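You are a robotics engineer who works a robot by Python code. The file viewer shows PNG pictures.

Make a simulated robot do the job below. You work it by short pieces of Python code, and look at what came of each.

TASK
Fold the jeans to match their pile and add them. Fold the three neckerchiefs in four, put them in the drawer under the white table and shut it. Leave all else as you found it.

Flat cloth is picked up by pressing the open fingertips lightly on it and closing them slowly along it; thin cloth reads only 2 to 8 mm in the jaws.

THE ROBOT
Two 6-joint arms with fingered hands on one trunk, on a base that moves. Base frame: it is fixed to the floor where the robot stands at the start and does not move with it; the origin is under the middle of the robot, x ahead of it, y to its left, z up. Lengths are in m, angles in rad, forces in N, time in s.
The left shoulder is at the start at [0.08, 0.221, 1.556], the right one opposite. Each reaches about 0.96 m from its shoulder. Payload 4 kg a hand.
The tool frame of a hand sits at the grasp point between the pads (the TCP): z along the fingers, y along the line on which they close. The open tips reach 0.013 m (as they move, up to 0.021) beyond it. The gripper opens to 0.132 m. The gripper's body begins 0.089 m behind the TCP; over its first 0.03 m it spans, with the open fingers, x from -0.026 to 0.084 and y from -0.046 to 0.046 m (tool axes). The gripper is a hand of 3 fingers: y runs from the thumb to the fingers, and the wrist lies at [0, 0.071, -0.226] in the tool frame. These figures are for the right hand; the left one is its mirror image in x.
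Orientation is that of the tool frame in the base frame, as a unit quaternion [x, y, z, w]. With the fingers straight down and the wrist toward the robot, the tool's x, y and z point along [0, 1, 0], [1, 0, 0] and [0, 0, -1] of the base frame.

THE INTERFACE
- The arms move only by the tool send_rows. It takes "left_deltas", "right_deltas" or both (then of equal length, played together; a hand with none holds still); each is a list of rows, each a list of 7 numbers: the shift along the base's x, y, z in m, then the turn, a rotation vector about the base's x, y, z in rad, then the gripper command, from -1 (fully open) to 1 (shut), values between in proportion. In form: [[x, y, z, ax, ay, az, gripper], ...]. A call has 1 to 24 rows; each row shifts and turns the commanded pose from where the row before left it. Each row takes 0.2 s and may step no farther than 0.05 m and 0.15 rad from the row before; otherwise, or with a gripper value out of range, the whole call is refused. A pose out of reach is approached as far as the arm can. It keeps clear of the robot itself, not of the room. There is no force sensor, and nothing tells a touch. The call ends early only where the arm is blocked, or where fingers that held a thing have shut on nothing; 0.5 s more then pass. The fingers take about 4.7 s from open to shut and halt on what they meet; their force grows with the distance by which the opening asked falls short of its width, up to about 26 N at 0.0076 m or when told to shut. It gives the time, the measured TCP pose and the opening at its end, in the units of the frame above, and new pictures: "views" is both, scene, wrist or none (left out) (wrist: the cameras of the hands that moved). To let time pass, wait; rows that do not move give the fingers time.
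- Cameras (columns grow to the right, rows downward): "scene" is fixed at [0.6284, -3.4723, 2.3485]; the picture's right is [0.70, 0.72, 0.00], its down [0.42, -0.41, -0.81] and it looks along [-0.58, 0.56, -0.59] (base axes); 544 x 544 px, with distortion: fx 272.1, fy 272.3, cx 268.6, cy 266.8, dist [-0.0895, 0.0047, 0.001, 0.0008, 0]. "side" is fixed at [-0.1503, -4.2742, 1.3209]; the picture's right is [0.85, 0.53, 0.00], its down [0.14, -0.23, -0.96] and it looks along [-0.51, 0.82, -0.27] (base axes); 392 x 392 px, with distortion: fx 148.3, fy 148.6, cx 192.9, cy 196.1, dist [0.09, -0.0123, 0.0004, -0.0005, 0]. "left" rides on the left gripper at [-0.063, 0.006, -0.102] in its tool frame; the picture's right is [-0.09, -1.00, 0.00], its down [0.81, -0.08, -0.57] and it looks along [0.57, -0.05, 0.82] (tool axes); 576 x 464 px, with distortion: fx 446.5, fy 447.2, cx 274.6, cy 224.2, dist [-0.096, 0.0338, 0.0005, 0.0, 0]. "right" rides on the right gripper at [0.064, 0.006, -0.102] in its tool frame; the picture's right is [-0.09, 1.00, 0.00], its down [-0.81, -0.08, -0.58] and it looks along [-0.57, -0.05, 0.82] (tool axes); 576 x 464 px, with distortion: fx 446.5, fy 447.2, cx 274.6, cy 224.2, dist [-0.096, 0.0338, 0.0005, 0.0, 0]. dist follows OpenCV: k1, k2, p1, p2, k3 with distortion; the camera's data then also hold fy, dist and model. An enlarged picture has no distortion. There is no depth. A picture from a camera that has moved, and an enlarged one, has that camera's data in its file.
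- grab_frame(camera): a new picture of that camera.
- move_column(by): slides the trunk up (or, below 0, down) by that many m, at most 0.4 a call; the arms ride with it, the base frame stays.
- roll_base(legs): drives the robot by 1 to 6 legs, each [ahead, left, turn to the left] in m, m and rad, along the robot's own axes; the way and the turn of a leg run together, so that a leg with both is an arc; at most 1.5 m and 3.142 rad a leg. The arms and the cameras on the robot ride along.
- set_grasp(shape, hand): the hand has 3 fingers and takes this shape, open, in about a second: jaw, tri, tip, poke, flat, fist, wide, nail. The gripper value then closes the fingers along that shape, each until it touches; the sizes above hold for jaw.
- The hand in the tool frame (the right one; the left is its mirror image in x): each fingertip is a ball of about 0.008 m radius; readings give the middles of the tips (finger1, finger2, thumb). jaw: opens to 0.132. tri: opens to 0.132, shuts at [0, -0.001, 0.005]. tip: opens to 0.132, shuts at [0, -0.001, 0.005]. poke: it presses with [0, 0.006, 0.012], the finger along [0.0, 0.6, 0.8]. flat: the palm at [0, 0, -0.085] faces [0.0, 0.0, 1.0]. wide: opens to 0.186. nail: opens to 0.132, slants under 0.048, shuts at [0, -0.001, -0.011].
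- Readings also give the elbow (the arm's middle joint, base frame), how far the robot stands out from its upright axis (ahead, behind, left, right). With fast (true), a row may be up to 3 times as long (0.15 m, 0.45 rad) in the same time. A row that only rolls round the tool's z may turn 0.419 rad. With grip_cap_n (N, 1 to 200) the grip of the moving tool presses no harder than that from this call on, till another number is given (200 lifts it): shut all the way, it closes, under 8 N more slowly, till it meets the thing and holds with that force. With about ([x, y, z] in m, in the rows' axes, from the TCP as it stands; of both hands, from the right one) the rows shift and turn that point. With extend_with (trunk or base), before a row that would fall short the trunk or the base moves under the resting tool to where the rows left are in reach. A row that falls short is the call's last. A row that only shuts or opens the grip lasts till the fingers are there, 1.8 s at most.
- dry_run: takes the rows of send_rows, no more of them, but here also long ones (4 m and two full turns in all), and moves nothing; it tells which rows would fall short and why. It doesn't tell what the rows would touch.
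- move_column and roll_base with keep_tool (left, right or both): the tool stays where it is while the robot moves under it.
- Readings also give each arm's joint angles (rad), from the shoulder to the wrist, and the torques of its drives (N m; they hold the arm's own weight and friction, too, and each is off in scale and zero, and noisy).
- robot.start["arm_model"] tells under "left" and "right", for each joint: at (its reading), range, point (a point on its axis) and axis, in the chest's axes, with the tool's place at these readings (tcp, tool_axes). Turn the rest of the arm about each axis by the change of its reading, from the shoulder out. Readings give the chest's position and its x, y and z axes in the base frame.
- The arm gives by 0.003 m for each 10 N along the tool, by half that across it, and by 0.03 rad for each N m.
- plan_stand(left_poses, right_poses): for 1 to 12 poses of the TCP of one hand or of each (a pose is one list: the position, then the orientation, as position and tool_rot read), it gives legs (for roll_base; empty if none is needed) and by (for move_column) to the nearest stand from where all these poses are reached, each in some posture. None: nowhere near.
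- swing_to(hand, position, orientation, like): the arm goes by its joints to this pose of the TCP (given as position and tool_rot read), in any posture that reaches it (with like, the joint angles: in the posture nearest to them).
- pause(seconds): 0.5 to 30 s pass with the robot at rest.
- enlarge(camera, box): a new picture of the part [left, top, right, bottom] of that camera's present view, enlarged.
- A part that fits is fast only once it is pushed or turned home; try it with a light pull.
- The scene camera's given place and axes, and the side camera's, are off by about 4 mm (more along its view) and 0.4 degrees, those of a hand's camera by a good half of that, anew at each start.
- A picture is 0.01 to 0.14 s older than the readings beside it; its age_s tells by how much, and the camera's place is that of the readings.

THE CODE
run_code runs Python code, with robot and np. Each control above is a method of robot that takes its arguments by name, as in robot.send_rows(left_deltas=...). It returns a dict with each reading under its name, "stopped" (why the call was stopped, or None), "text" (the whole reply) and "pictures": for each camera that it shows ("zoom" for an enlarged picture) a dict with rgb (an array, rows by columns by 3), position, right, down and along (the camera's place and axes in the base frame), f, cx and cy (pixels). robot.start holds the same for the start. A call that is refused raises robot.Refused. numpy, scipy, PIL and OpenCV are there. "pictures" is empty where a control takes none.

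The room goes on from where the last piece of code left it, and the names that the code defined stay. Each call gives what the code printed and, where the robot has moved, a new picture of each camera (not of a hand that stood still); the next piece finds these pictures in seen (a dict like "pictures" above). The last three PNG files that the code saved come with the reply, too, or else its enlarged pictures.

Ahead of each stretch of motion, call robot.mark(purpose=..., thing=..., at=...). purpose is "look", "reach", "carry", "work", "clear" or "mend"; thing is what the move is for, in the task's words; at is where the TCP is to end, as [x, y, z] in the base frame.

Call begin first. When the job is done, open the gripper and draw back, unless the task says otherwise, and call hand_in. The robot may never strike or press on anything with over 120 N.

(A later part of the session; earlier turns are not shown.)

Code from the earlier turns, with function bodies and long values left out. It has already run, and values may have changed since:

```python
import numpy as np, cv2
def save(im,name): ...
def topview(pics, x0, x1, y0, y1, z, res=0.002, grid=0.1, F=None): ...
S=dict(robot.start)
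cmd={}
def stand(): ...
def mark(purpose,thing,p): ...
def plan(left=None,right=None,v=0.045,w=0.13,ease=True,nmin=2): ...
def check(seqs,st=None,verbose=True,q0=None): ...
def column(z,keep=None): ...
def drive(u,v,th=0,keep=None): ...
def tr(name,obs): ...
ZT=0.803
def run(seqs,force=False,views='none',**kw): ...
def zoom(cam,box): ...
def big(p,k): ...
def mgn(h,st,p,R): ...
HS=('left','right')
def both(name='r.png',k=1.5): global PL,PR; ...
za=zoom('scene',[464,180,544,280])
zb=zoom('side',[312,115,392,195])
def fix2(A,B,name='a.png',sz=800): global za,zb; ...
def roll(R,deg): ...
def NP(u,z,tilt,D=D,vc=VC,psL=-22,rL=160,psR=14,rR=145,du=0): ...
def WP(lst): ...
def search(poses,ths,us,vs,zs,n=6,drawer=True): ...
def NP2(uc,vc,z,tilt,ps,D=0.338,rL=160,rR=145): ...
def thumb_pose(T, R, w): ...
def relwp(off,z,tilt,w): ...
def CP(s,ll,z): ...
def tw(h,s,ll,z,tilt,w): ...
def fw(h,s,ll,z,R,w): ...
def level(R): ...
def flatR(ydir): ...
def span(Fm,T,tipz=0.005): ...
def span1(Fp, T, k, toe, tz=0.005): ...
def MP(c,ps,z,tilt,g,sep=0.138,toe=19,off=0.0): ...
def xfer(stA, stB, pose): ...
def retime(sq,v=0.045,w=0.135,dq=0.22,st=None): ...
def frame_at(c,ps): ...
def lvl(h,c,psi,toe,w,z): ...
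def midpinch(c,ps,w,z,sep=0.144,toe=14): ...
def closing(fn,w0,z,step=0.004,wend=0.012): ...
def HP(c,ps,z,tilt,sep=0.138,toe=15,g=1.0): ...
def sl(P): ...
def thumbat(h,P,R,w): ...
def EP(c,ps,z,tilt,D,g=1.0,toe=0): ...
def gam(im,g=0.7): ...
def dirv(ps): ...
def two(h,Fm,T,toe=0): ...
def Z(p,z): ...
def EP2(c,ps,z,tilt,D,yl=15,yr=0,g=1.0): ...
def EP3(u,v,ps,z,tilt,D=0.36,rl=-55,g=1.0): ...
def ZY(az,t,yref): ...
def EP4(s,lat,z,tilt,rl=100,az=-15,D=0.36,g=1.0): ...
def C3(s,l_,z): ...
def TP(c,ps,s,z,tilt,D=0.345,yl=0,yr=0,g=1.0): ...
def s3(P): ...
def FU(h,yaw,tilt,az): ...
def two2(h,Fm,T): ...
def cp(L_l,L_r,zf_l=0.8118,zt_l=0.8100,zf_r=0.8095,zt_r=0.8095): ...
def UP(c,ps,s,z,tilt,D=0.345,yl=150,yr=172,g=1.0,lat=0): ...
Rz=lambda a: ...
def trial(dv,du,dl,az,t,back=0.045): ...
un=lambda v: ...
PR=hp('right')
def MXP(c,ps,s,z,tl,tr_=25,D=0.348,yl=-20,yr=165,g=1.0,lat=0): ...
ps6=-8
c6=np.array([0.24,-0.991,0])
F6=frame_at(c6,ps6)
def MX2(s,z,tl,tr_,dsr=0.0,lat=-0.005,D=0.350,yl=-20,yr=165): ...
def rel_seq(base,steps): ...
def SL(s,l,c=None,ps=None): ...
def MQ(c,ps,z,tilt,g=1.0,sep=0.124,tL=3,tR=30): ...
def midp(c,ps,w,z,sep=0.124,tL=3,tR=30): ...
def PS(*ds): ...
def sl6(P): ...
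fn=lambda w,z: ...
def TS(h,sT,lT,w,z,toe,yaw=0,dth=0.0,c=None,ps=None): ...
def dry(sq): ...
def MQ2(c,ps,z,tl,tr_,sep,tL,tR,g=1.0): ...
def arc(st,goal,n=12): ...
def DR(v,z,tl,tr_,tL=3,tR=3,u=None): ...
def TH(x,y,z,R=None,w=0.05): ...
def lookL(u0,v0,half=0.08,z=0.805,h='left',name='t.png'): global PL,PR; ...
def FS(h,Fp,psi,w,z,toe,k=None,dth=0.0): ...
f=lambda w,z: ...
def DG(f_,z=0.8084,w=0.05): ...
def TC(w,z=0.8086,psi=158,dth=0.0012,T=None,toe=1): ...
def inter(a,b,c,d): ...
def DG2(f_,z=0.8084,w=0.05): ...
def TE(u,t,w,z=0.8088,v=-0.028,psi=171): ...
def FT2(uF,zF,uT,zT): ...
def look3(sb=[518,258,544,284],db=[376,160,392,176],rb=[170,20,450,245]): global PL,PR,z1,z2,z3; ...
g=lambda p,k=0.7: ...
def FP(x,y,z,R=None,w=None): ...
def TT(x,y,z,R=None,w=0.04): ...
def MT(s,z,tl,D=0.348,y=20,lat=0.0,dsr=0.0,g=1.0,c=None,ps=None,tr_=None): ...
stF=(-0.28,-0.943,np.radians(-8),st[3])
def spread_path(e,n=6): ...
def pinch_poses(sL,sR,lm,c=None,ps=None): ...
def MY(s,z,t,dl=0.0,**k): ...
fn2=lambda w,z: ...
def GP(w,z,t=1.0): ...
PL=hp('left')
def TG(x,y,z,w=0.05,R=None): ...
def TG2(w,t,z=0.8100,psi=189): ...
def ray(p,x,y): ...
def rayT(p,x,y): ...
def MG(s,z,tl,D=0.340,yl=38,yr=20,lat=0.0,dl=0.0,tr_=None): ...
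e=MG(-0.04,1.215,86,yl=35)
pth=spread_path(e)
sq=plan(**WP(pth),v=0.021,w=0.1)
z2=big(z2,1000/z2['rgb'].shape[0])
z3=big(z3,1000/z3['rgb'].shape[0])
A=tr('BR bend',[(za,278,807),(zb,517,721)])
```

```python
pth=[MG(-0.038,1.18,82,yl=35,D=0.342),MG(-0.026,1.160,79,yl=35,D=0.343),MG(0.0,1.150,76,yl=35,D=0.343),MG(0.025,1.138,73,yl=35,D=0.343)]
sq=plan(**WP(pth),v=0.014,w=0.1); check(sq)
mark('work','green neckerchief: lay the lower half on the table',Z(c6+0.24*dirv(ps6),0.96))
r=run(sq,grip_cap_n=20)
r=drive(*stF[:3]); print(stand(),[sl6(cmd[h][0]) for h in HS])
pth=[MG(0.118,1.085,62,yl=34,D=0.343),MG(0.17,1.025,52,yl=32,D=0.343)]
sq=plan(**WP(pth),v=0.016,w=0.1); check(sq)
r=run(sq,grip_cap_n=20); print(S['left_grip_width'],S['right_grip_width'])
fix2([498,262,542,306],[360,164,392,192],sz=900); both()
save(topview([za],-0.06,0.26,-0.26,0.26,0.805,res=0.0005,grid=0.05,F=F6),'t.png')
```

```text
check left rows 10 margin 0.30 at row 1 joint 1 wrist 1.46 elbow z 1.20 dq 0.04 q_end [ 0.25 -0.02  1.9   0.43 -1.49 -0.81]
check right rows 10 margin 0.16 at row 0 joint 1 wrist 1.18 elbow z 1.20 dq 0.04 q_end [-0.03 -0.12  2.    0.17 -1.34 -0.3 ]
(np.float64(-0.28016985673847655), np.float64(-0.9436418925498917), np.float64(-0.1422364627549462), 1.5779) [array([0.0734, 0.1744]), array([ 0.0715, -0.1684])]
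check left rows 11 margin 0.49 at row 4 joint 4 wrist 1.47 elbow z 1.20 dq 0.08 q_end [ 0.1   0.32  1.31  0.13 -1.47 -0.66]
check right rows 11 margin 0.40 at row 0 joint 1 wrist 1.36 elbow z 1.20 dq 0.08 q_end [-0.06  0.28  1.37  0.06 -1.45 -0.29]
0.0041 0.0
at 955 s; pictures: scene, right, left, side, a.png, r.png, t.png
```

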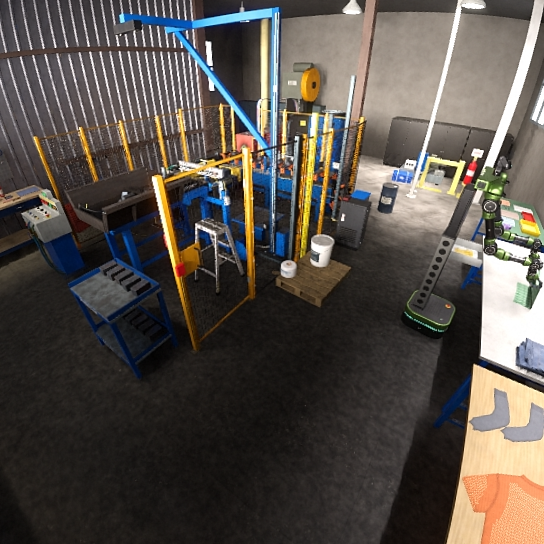

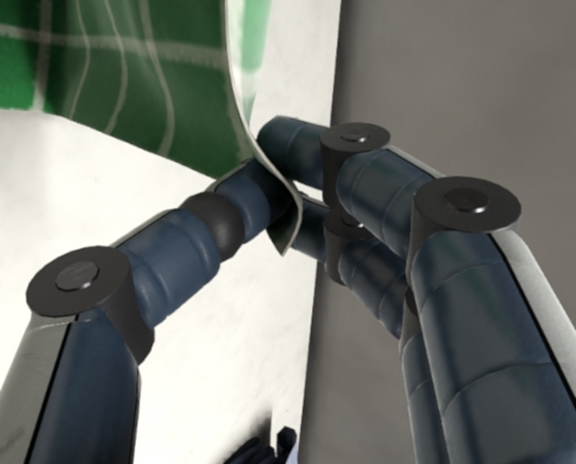

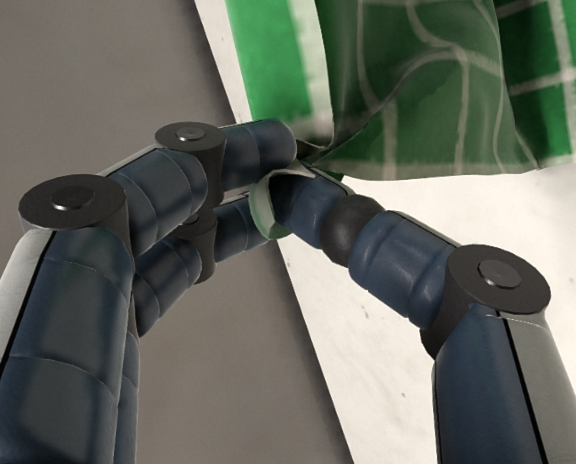

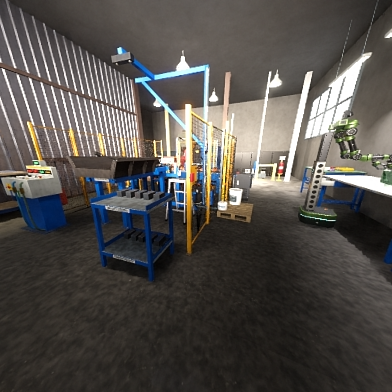

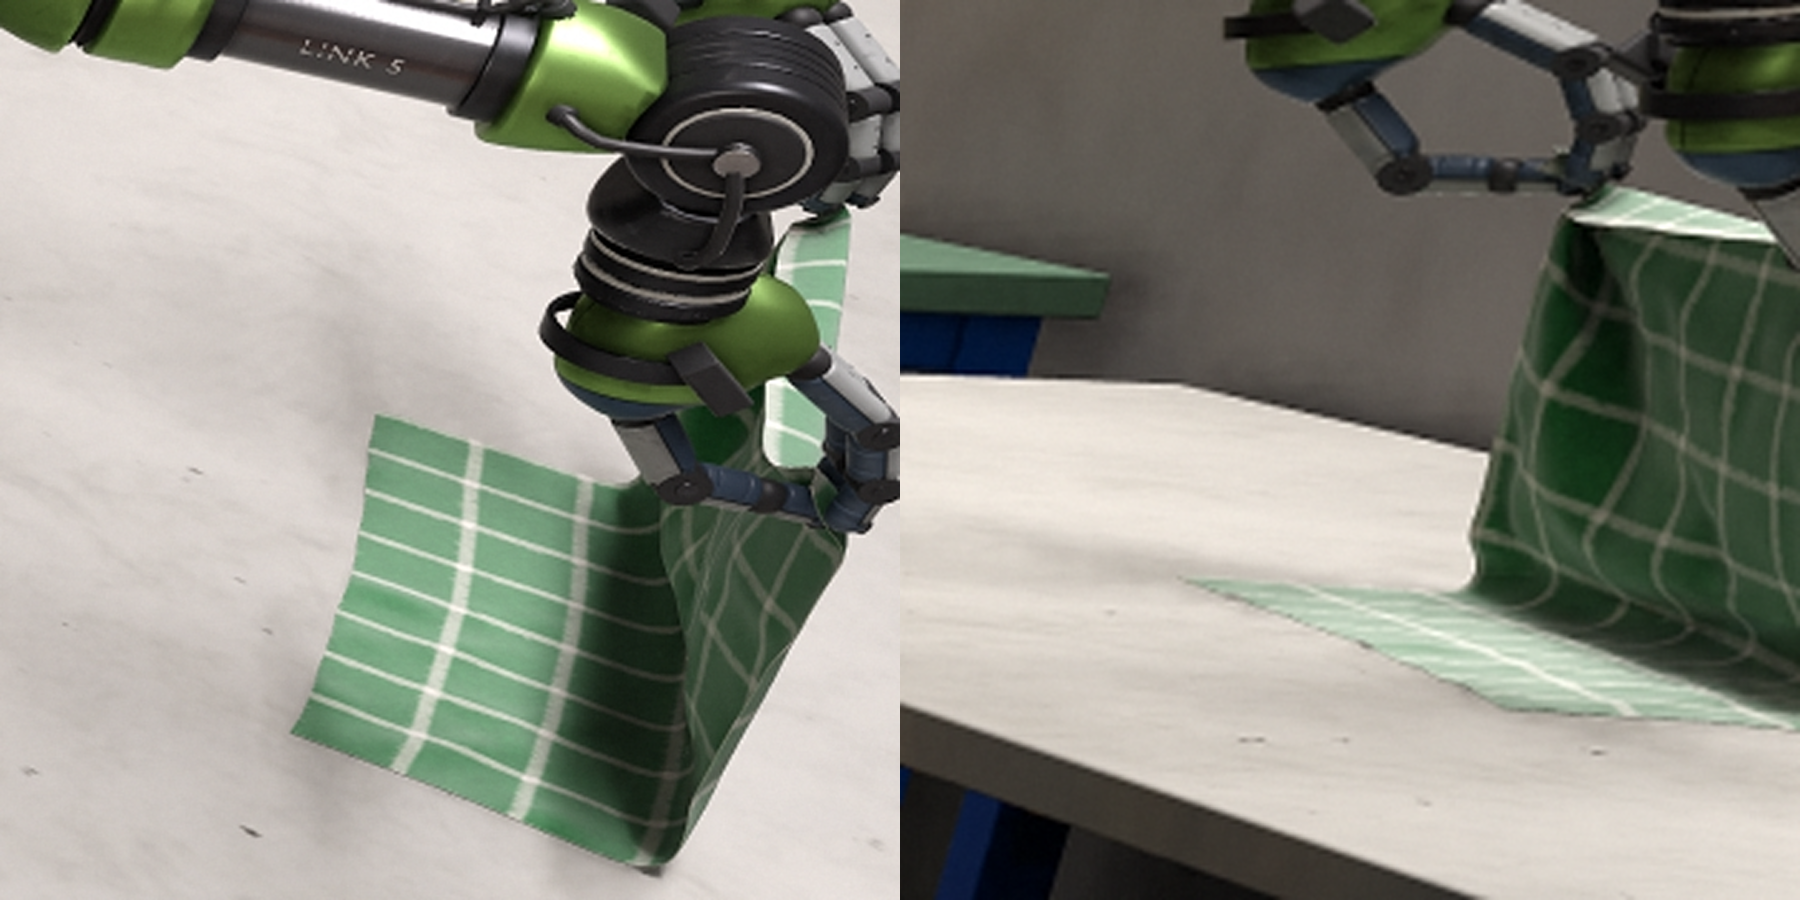

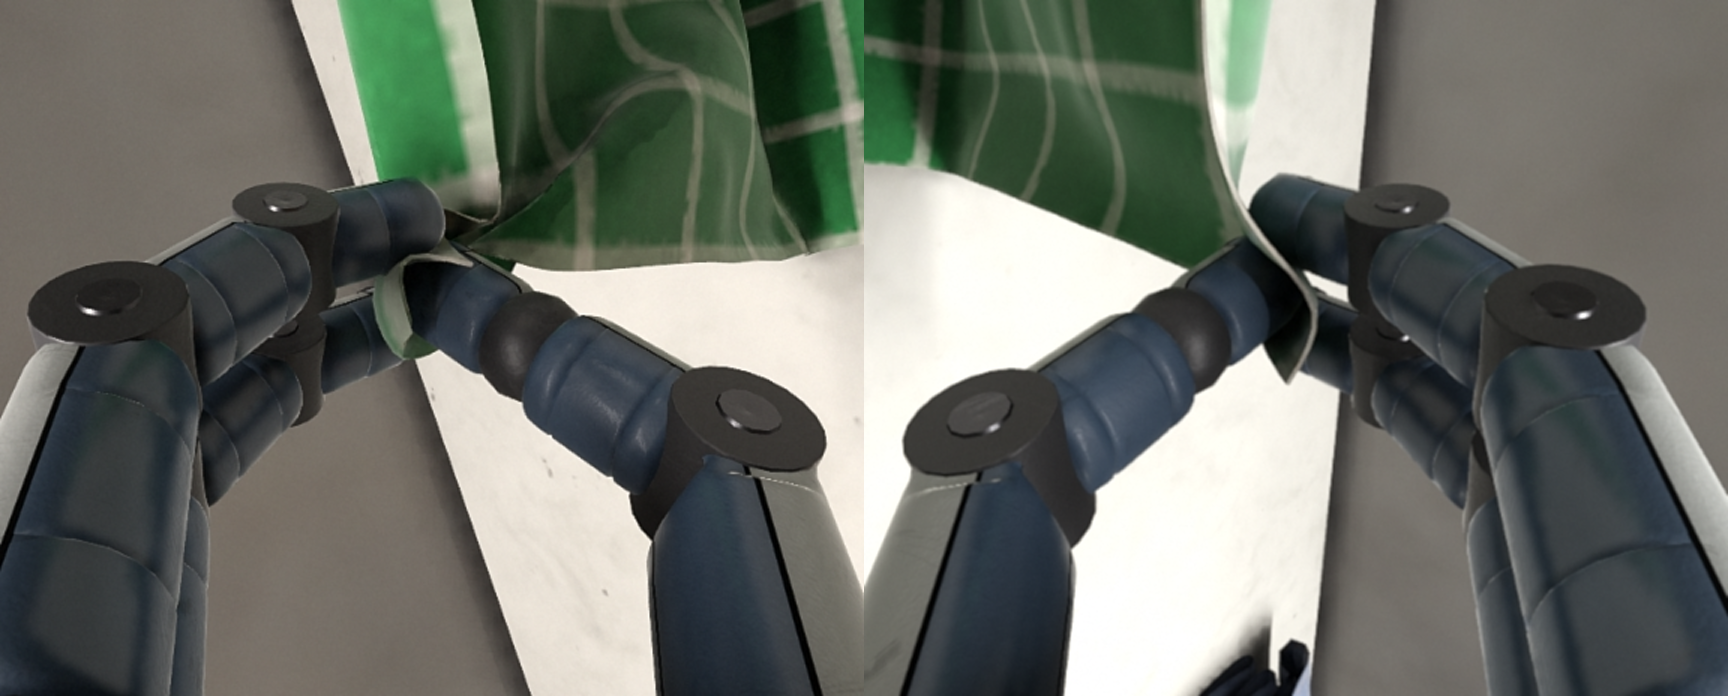

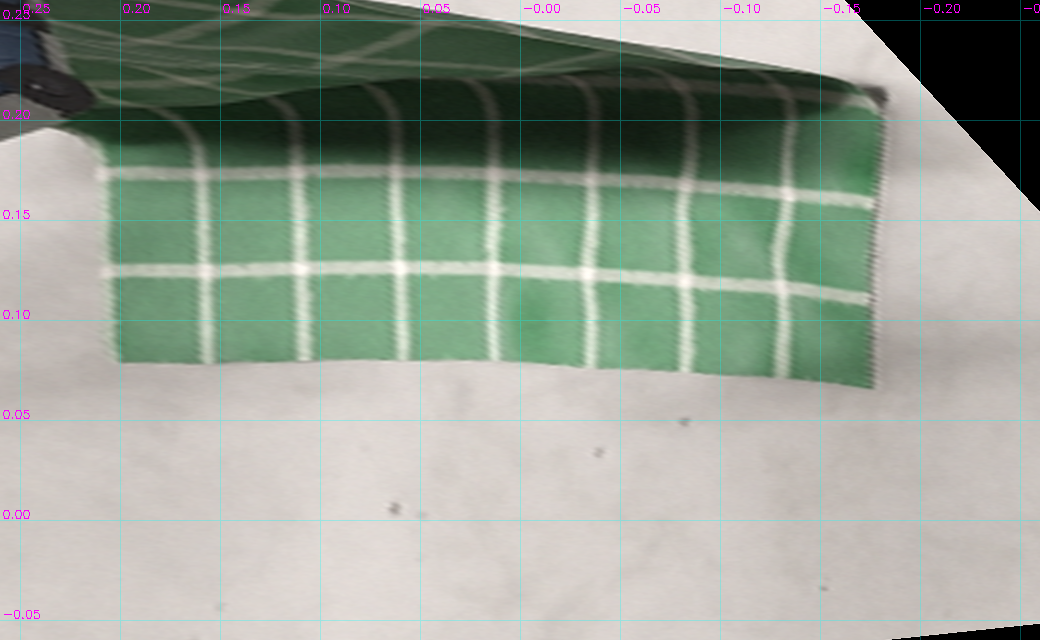

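```python
print(stand())
```

```text
(np.float64(-0.28026783875662586), np.float64(-0.9436219044504477), np.float64(-0.1422364627549462), 1.5779)
at 955 s; pictures: none, as the robot has not moved
```

```python
fix2([330,200,480,350],[250,130,392,272],name='a.png',sz=800)
```

```text
at 955 s; pictures: a.png
```

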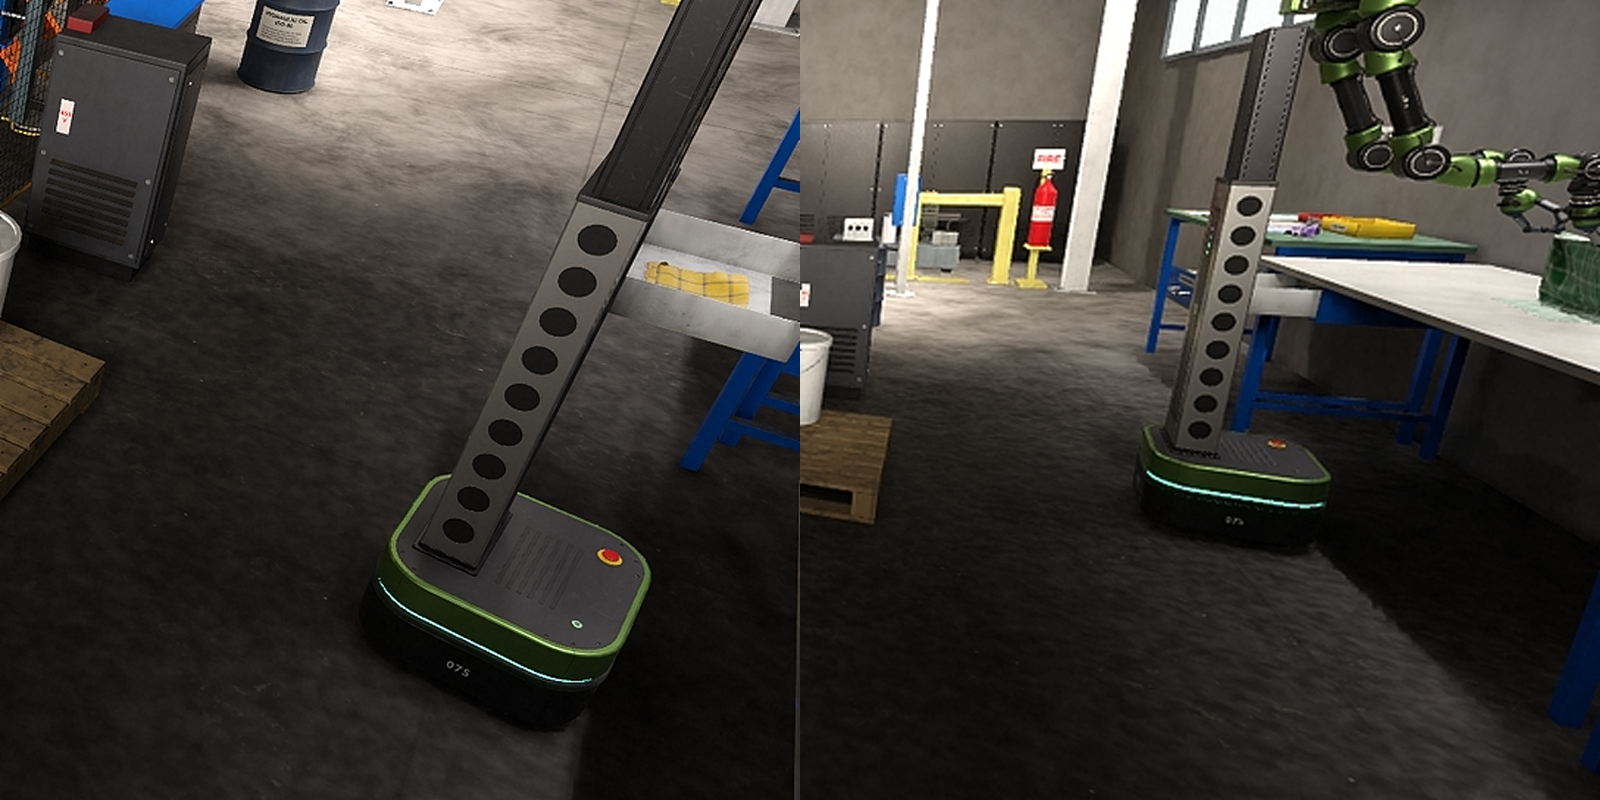

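```python
import linecache,re
keys=sorted([k for k in linecache.cache if re.match(r'code\d+$',k)],key=lambda k:int(k[4:]))
fix2([498,268,544,314],[362,168,392,192],sz=900)
both()
save(topview([za,PL,PR],0.0,0.45,-0.28,0.28,ZT+0.001,res=0.0006,grid=0.05,F=F6),'t.png')
```

```text
at 955 s; pictures: a.png, r.png, t.png
```

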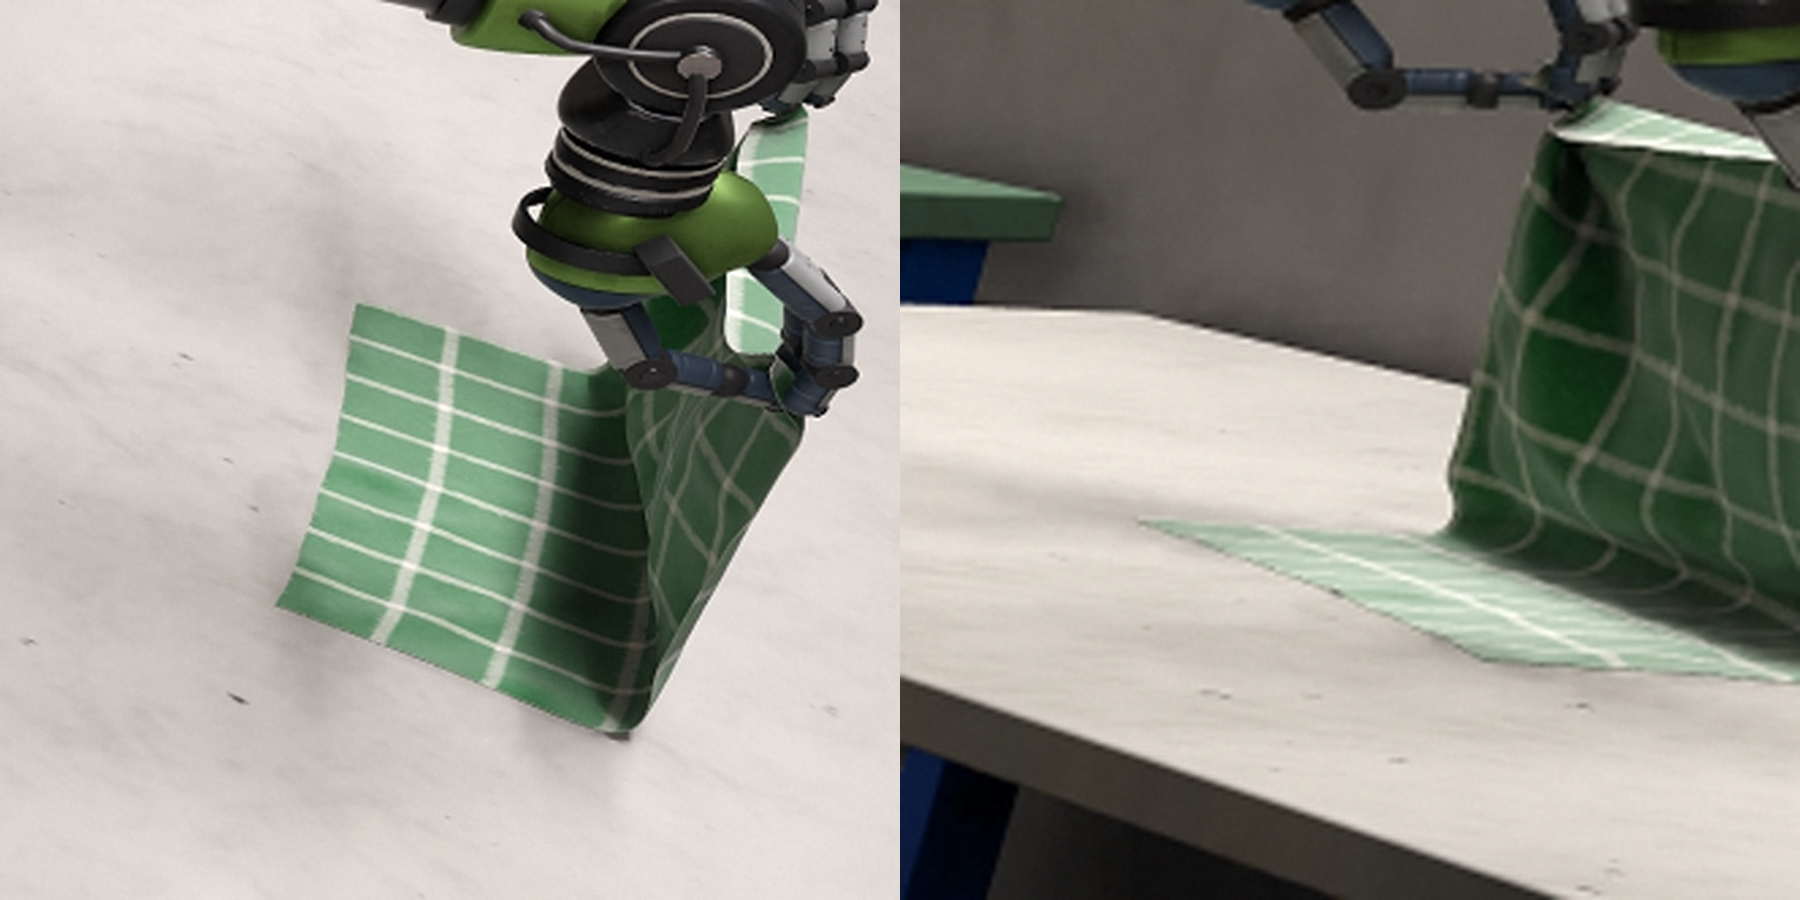

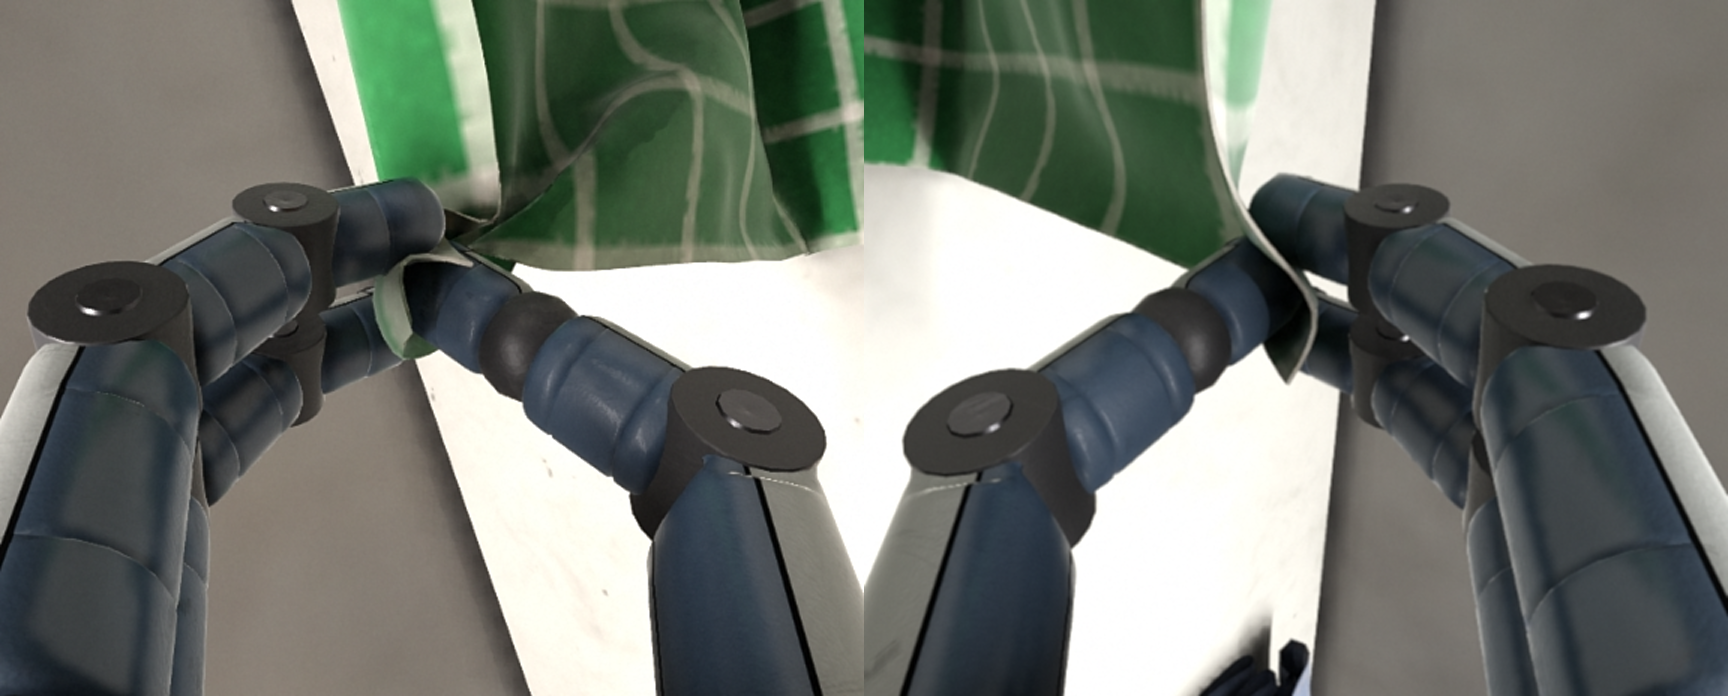

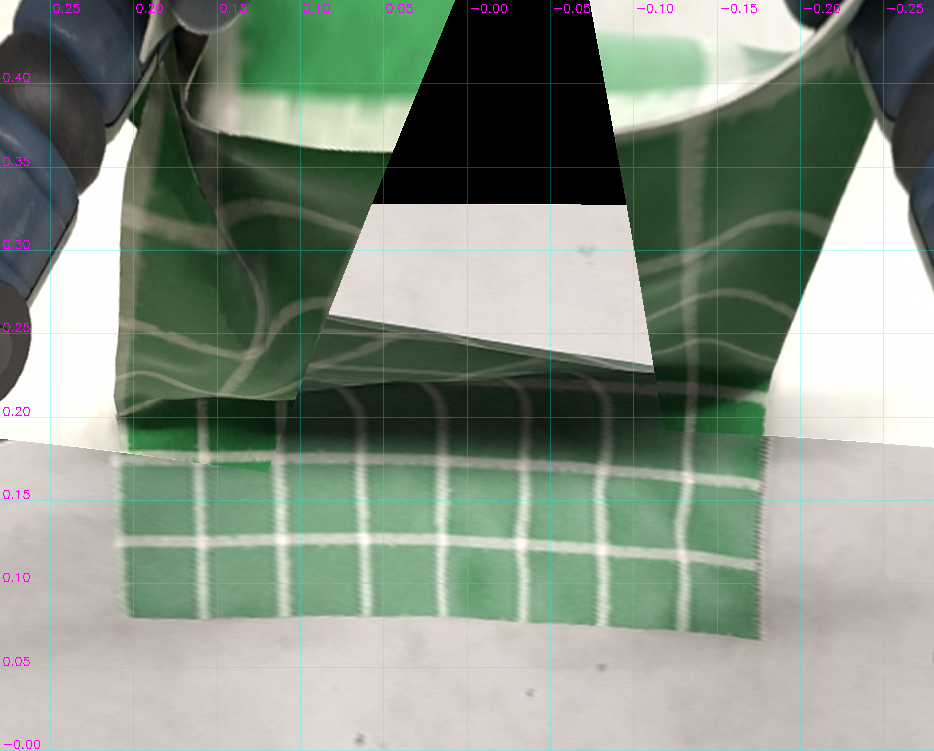

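```python
st=stand()
def MA(s,z,t,yl,dl=0.0,tr_=None,lat=0.008,D=0.345): return MG(s,z,t,D=D,yl=yl,lat=lat,dl=dl,tr_=tr_)
for zc in (1.578,):
    print(zc,[[round(float(mgn(h,st[:3]+(zc,),*MA(*a)[h][:2])[0]),2) for h in HS] for a in [(0.21,1.02,56,30),(0.25,1.014,60,28),(0.26,1.014,62,26)]])
for zc in (1.538,1.525,1.51):
  for yl in (20,26,32):
    o=[]
    for s,z,t,dl,tr_ in [(0.272,0.962,59,0.006,59),(0.262,0.942,56,0.012,55),(0.226,0.910,48,0.016,45),(0.165,0.864,37,0.018,33),(0.124,0.834,31,0.018,26),(0.116,0.827,29,0.018,24),(0.08,0.877,29,0.018,24)]:
        e=MA(s,z,t,yl,dl,tr_); o.append([round(float(mgn(h,st[:3]+(zc,),*e[h][:2])[0]),2) for h in HS])
    print(zc,yl,o)
```

```text
1.578 [[0.68, 0.7], [0.57, 0.63], [0.53, 0.58]]
1.538 20 [[0.37, 0.42], [0.23, 0.34], [0.2, 0.29], [0.2, 0.23], [0.19, 0.14], [0.13, 0.05], [0.41, 0.32]]
1.538 26 [[0.29, 0.42], [0.13, 0.34], [0.11, 0.29], [0.15, 0.23], [0.15, 0.14], [0.09, 0.05], [0.42, 0.32]]
1.538 32 [[0.18, 0.42], [-0.14, 0.34], [-0.1, 0.29], [0.08, 0.23], [0.11, 0.14], [0.04, 0.05], [0.43, 0.32]]
1.525 20 [[0.45, 0.49], [0.33, 0.42], [0.31, 0.38], [0.31, 0.34], [0.31, 0.28], [0.27, 0.22], [0.36, 0.27]]
1.525 26 [[0.38, 0.49], [0.26, 0.42], [0.25, 0.38], [0.28, 0.34], [0.29, 0.28], [0.25, 0.22], [0.38, 0.27]]
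1.525 32 [[0.29, 0.49], [0.14, 0.42], [0.15, 0.38], [0.23, 0.34], [0.26, 0.28], [0.22, 0.22], [0.39, 0.27]]
1.51 20 [[0.52, 0.56], [0.42, 0.5], [0.41, 0.47], [0.42, 0.44], [0.42, 0.39], [0.39, 0.35], [0.31, 0.22]]
1.51 26 [[0.46, 0.56], [0.36, 0.5], [0.36, 0.47], [0.39, 0.44], [0.4, 0.39], [0.37, 0.35], [0.33, 0.22]]
1.51 32 [[0.38, 0.56], [0.27, 0.5], [0.29, 0.47], [0.35, 0.44], [0.38, 0.39], [0.35, 0.35], [0.34, 0.22]]
at 955 s; pictures: none, as the robot has not moved
```

```python
pth=[MA(0.21,1.018,56,30,lat=0.004,D=0.344),MA(0.252,1.013,60,28,dl=0.004,lat=0.008,D=0.345)]
sq=plan(**WP(pth),v=0.016,w=0.1); check(sq)
mark('work','green neckerchief: first fold',Z(c6+0.116*dirv(ps6),0.827))
r=run(sq,grip_cap_n=20)
r=column(1.525); print(stand(),[sl6(cmd[h][0]) for h in HS],cmd['left'][0][2])
print(S['left_grip_width'],S['right_grip_width'])
fix2([498,268,544,314],[362,168,392,192],sz=900); both()
save(topview([PL,PR,za],0.0,0.35,-0.28,0.28,ZT+0.002,res=0.0005,grid=0.05,F=F6),'t.png')
```

```text
check left rows 7 margin 0.52 at row 6 joint 2 wrist 1.13 elbow z 1.24 dq 0.09 q_end [ 0.11  0.54  0.87  0.21 -1.13 -0.66]
check right rows 7 margin 0.58 at row 0 joint 4 wrist 1.12 elbow z 1.23 dq 0.07 q_end [-0.05  0.48  0.97  0.11 -1.12 -0.33]
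(np.float64(-0.28026783875662586), np.float64(-0.9436219044504477), np.float64(-0.1422364627549462), 1.5247) [array([0.2573, 0.1807]), array([ 0.2534, -0.164 ])] 0.9591
0.0041 0.0
at 958 s; pictures: scene, right, left, side, a.png, r.png, t.png
```

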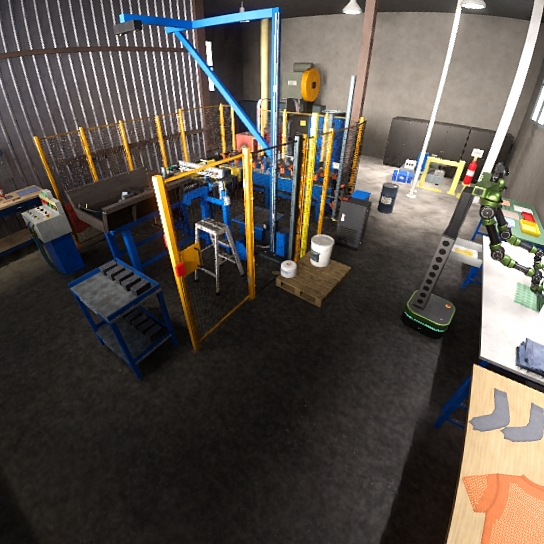

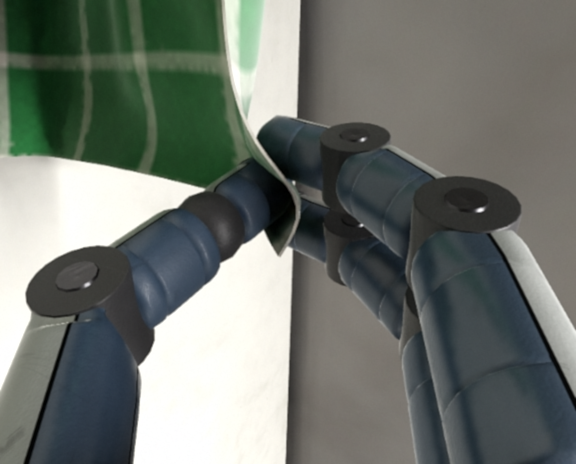

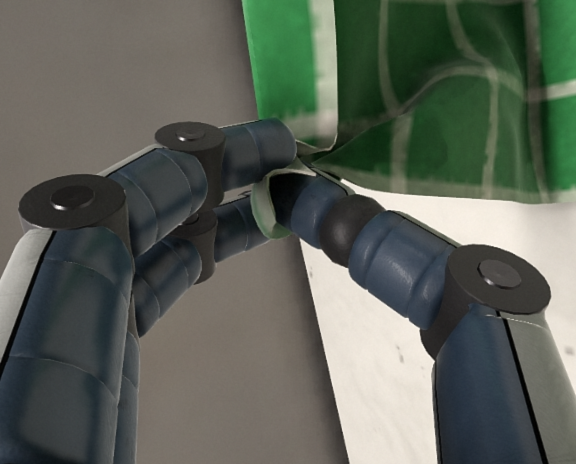

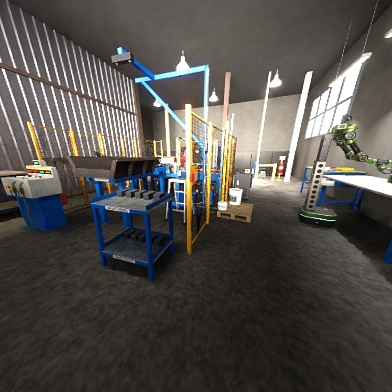

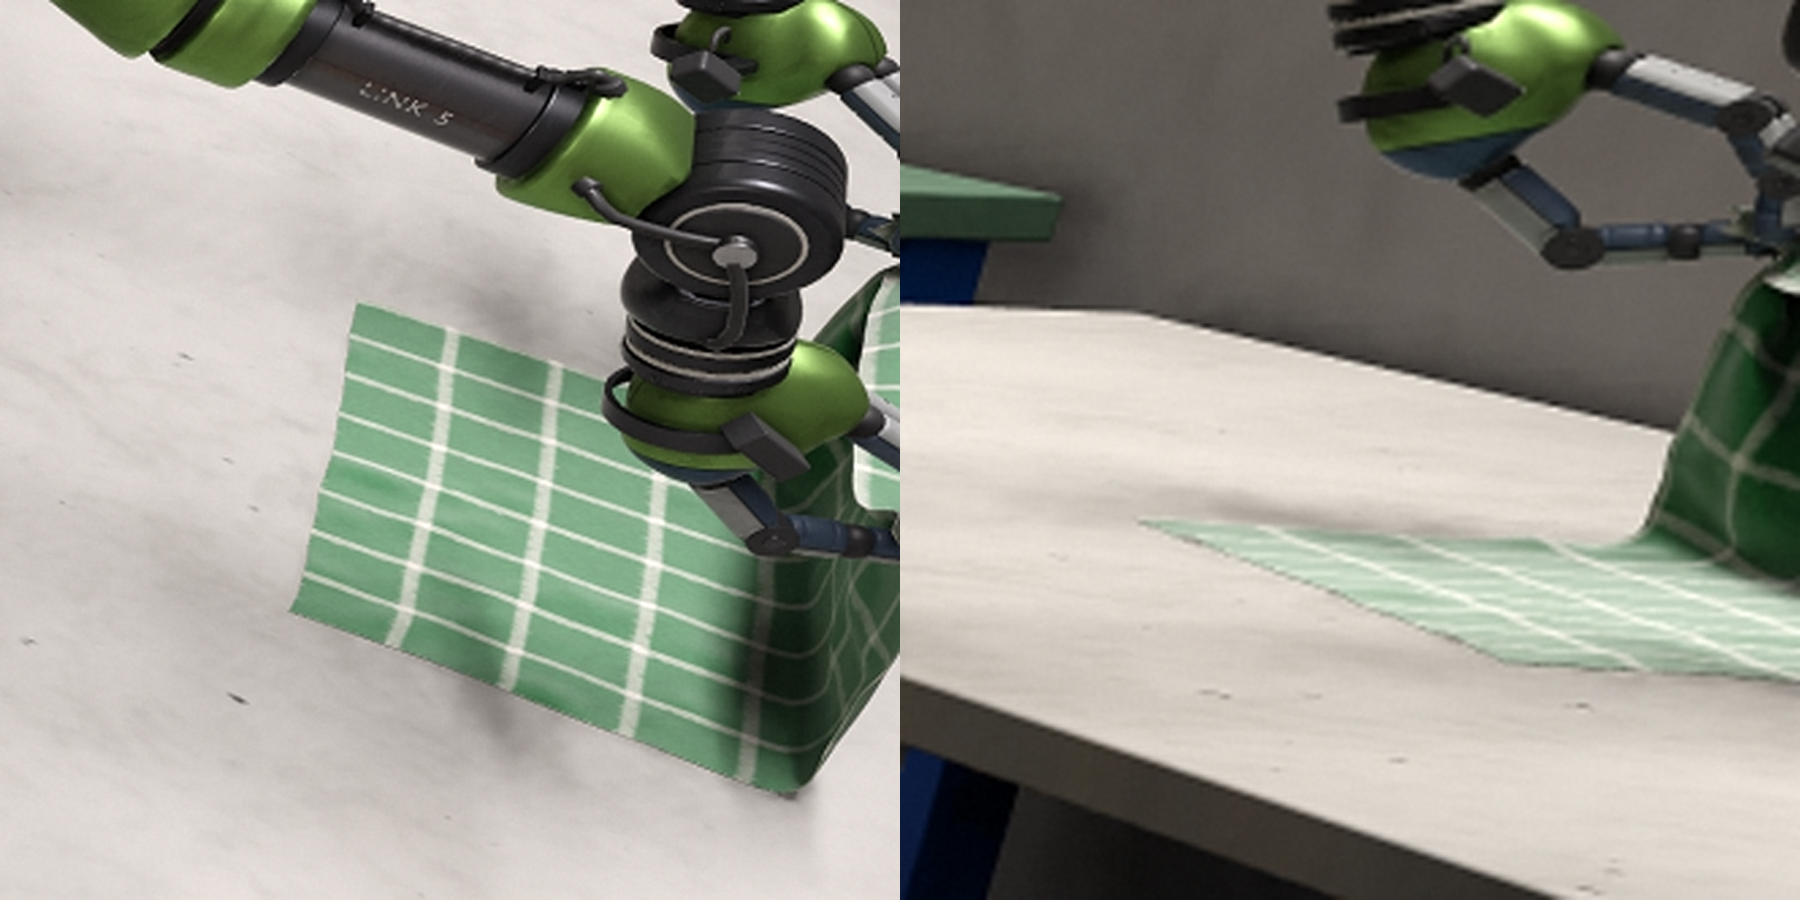

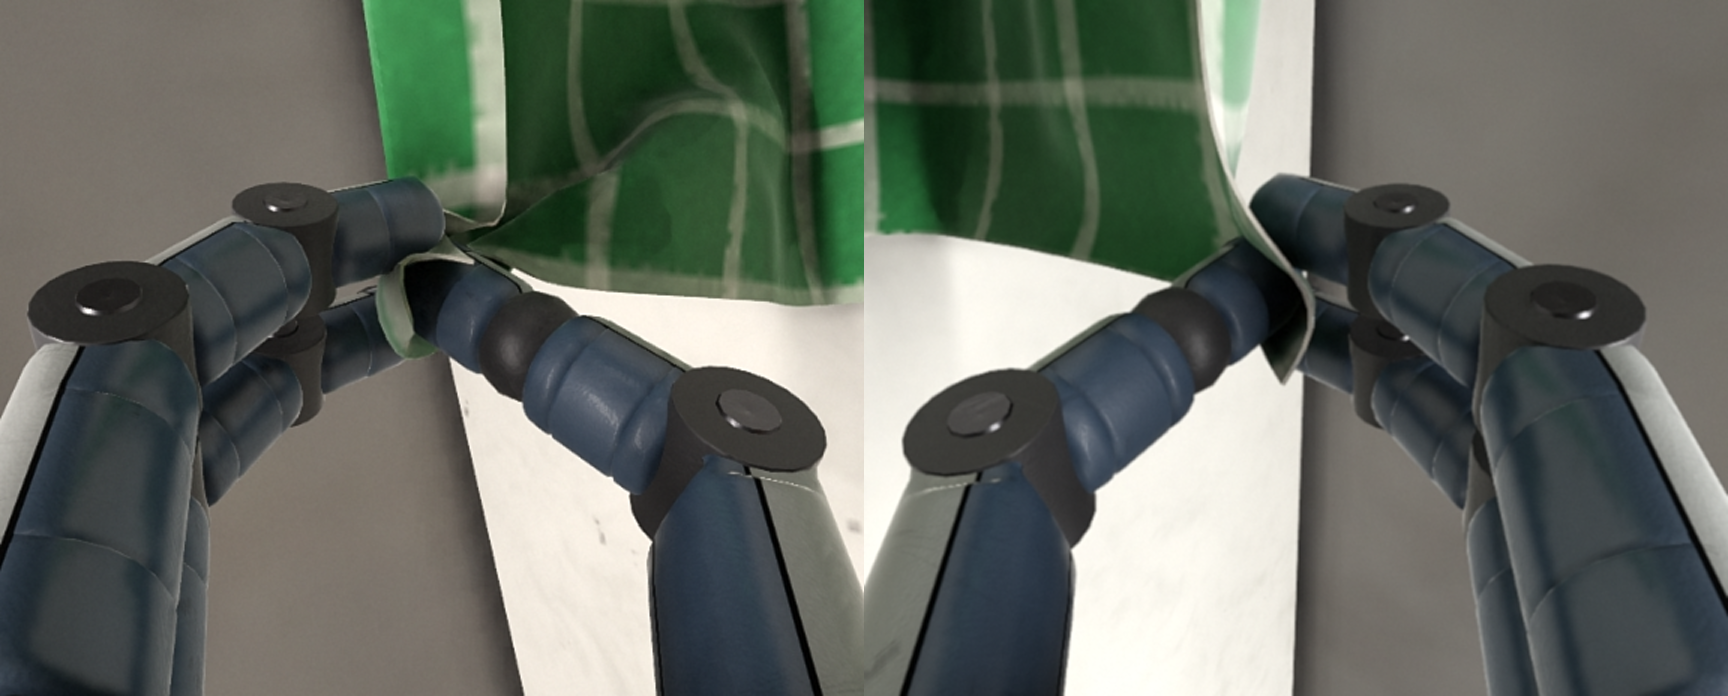

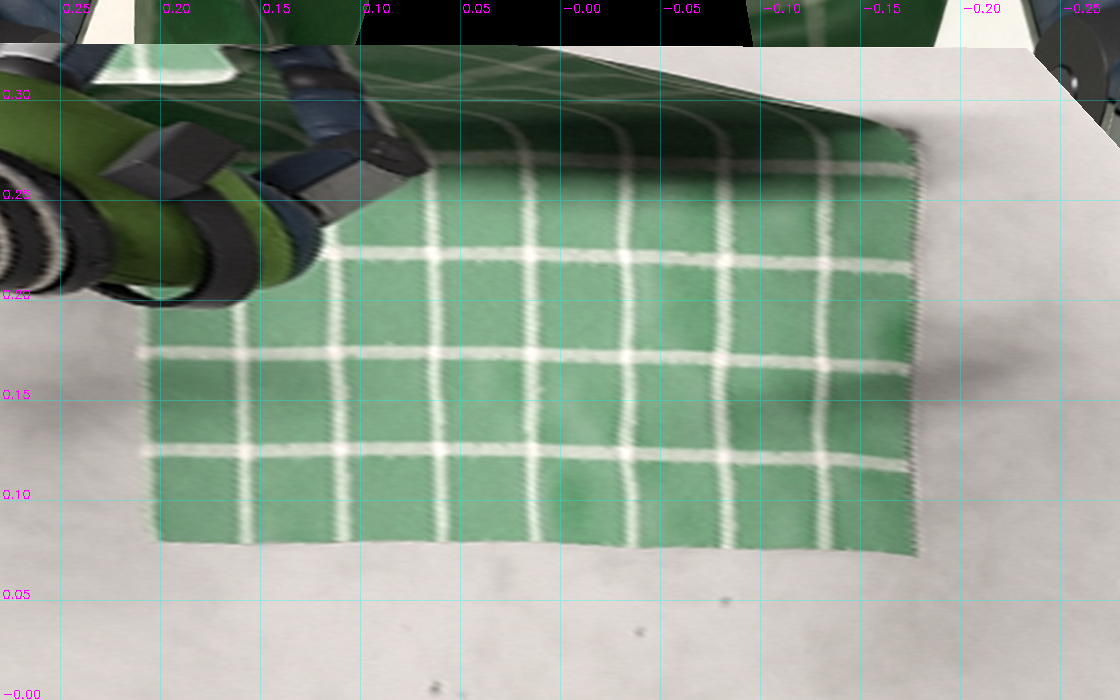

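```python
pth=[MA(0.256,0.942,55,28,0.014,54),MA(0.224,0.910,48,28,0.018,45),MA(0.166,0.865,37,28,0.020,33),MA(0.132,0.839,32,28,0.021,27)]
sq=plan(**WP(pth),v=[0.014,0.02,0.022,0.016],w=0.12); res=check(sq); print(len(sq['left']))
r=run(sq,grip_cap_n=20)
print(S['left_grip_width'],S['right_grip_width'])
fix2([498,268,544,314],[362,168,392,192],sz=900); both()
save(topview([za,PL,PR],0.0,0.32,-0.26,0.26,0.807,res=0.0005,grid=0.05,F=F6),'t.png')
```

```text
check left rows 11 margin 0.20 at row 2 joint 2 wrist 1.08 elbow z 1.23 dq 0.15 q_end [ 0.03  0.59  0.59 -0.07 -1.3  -0.49]
check right rows 11 margin 0.28 at row 10 joint 2 wrist 1.13 elbow z 1.22 dq 0.10 q_end [-0.13  0.57  0.63 -0.05 -1.42 -0.21]
11
0.004 0.0
at 961 s; pictures: scene, right, left, side, a.png, r.png, t.png
```

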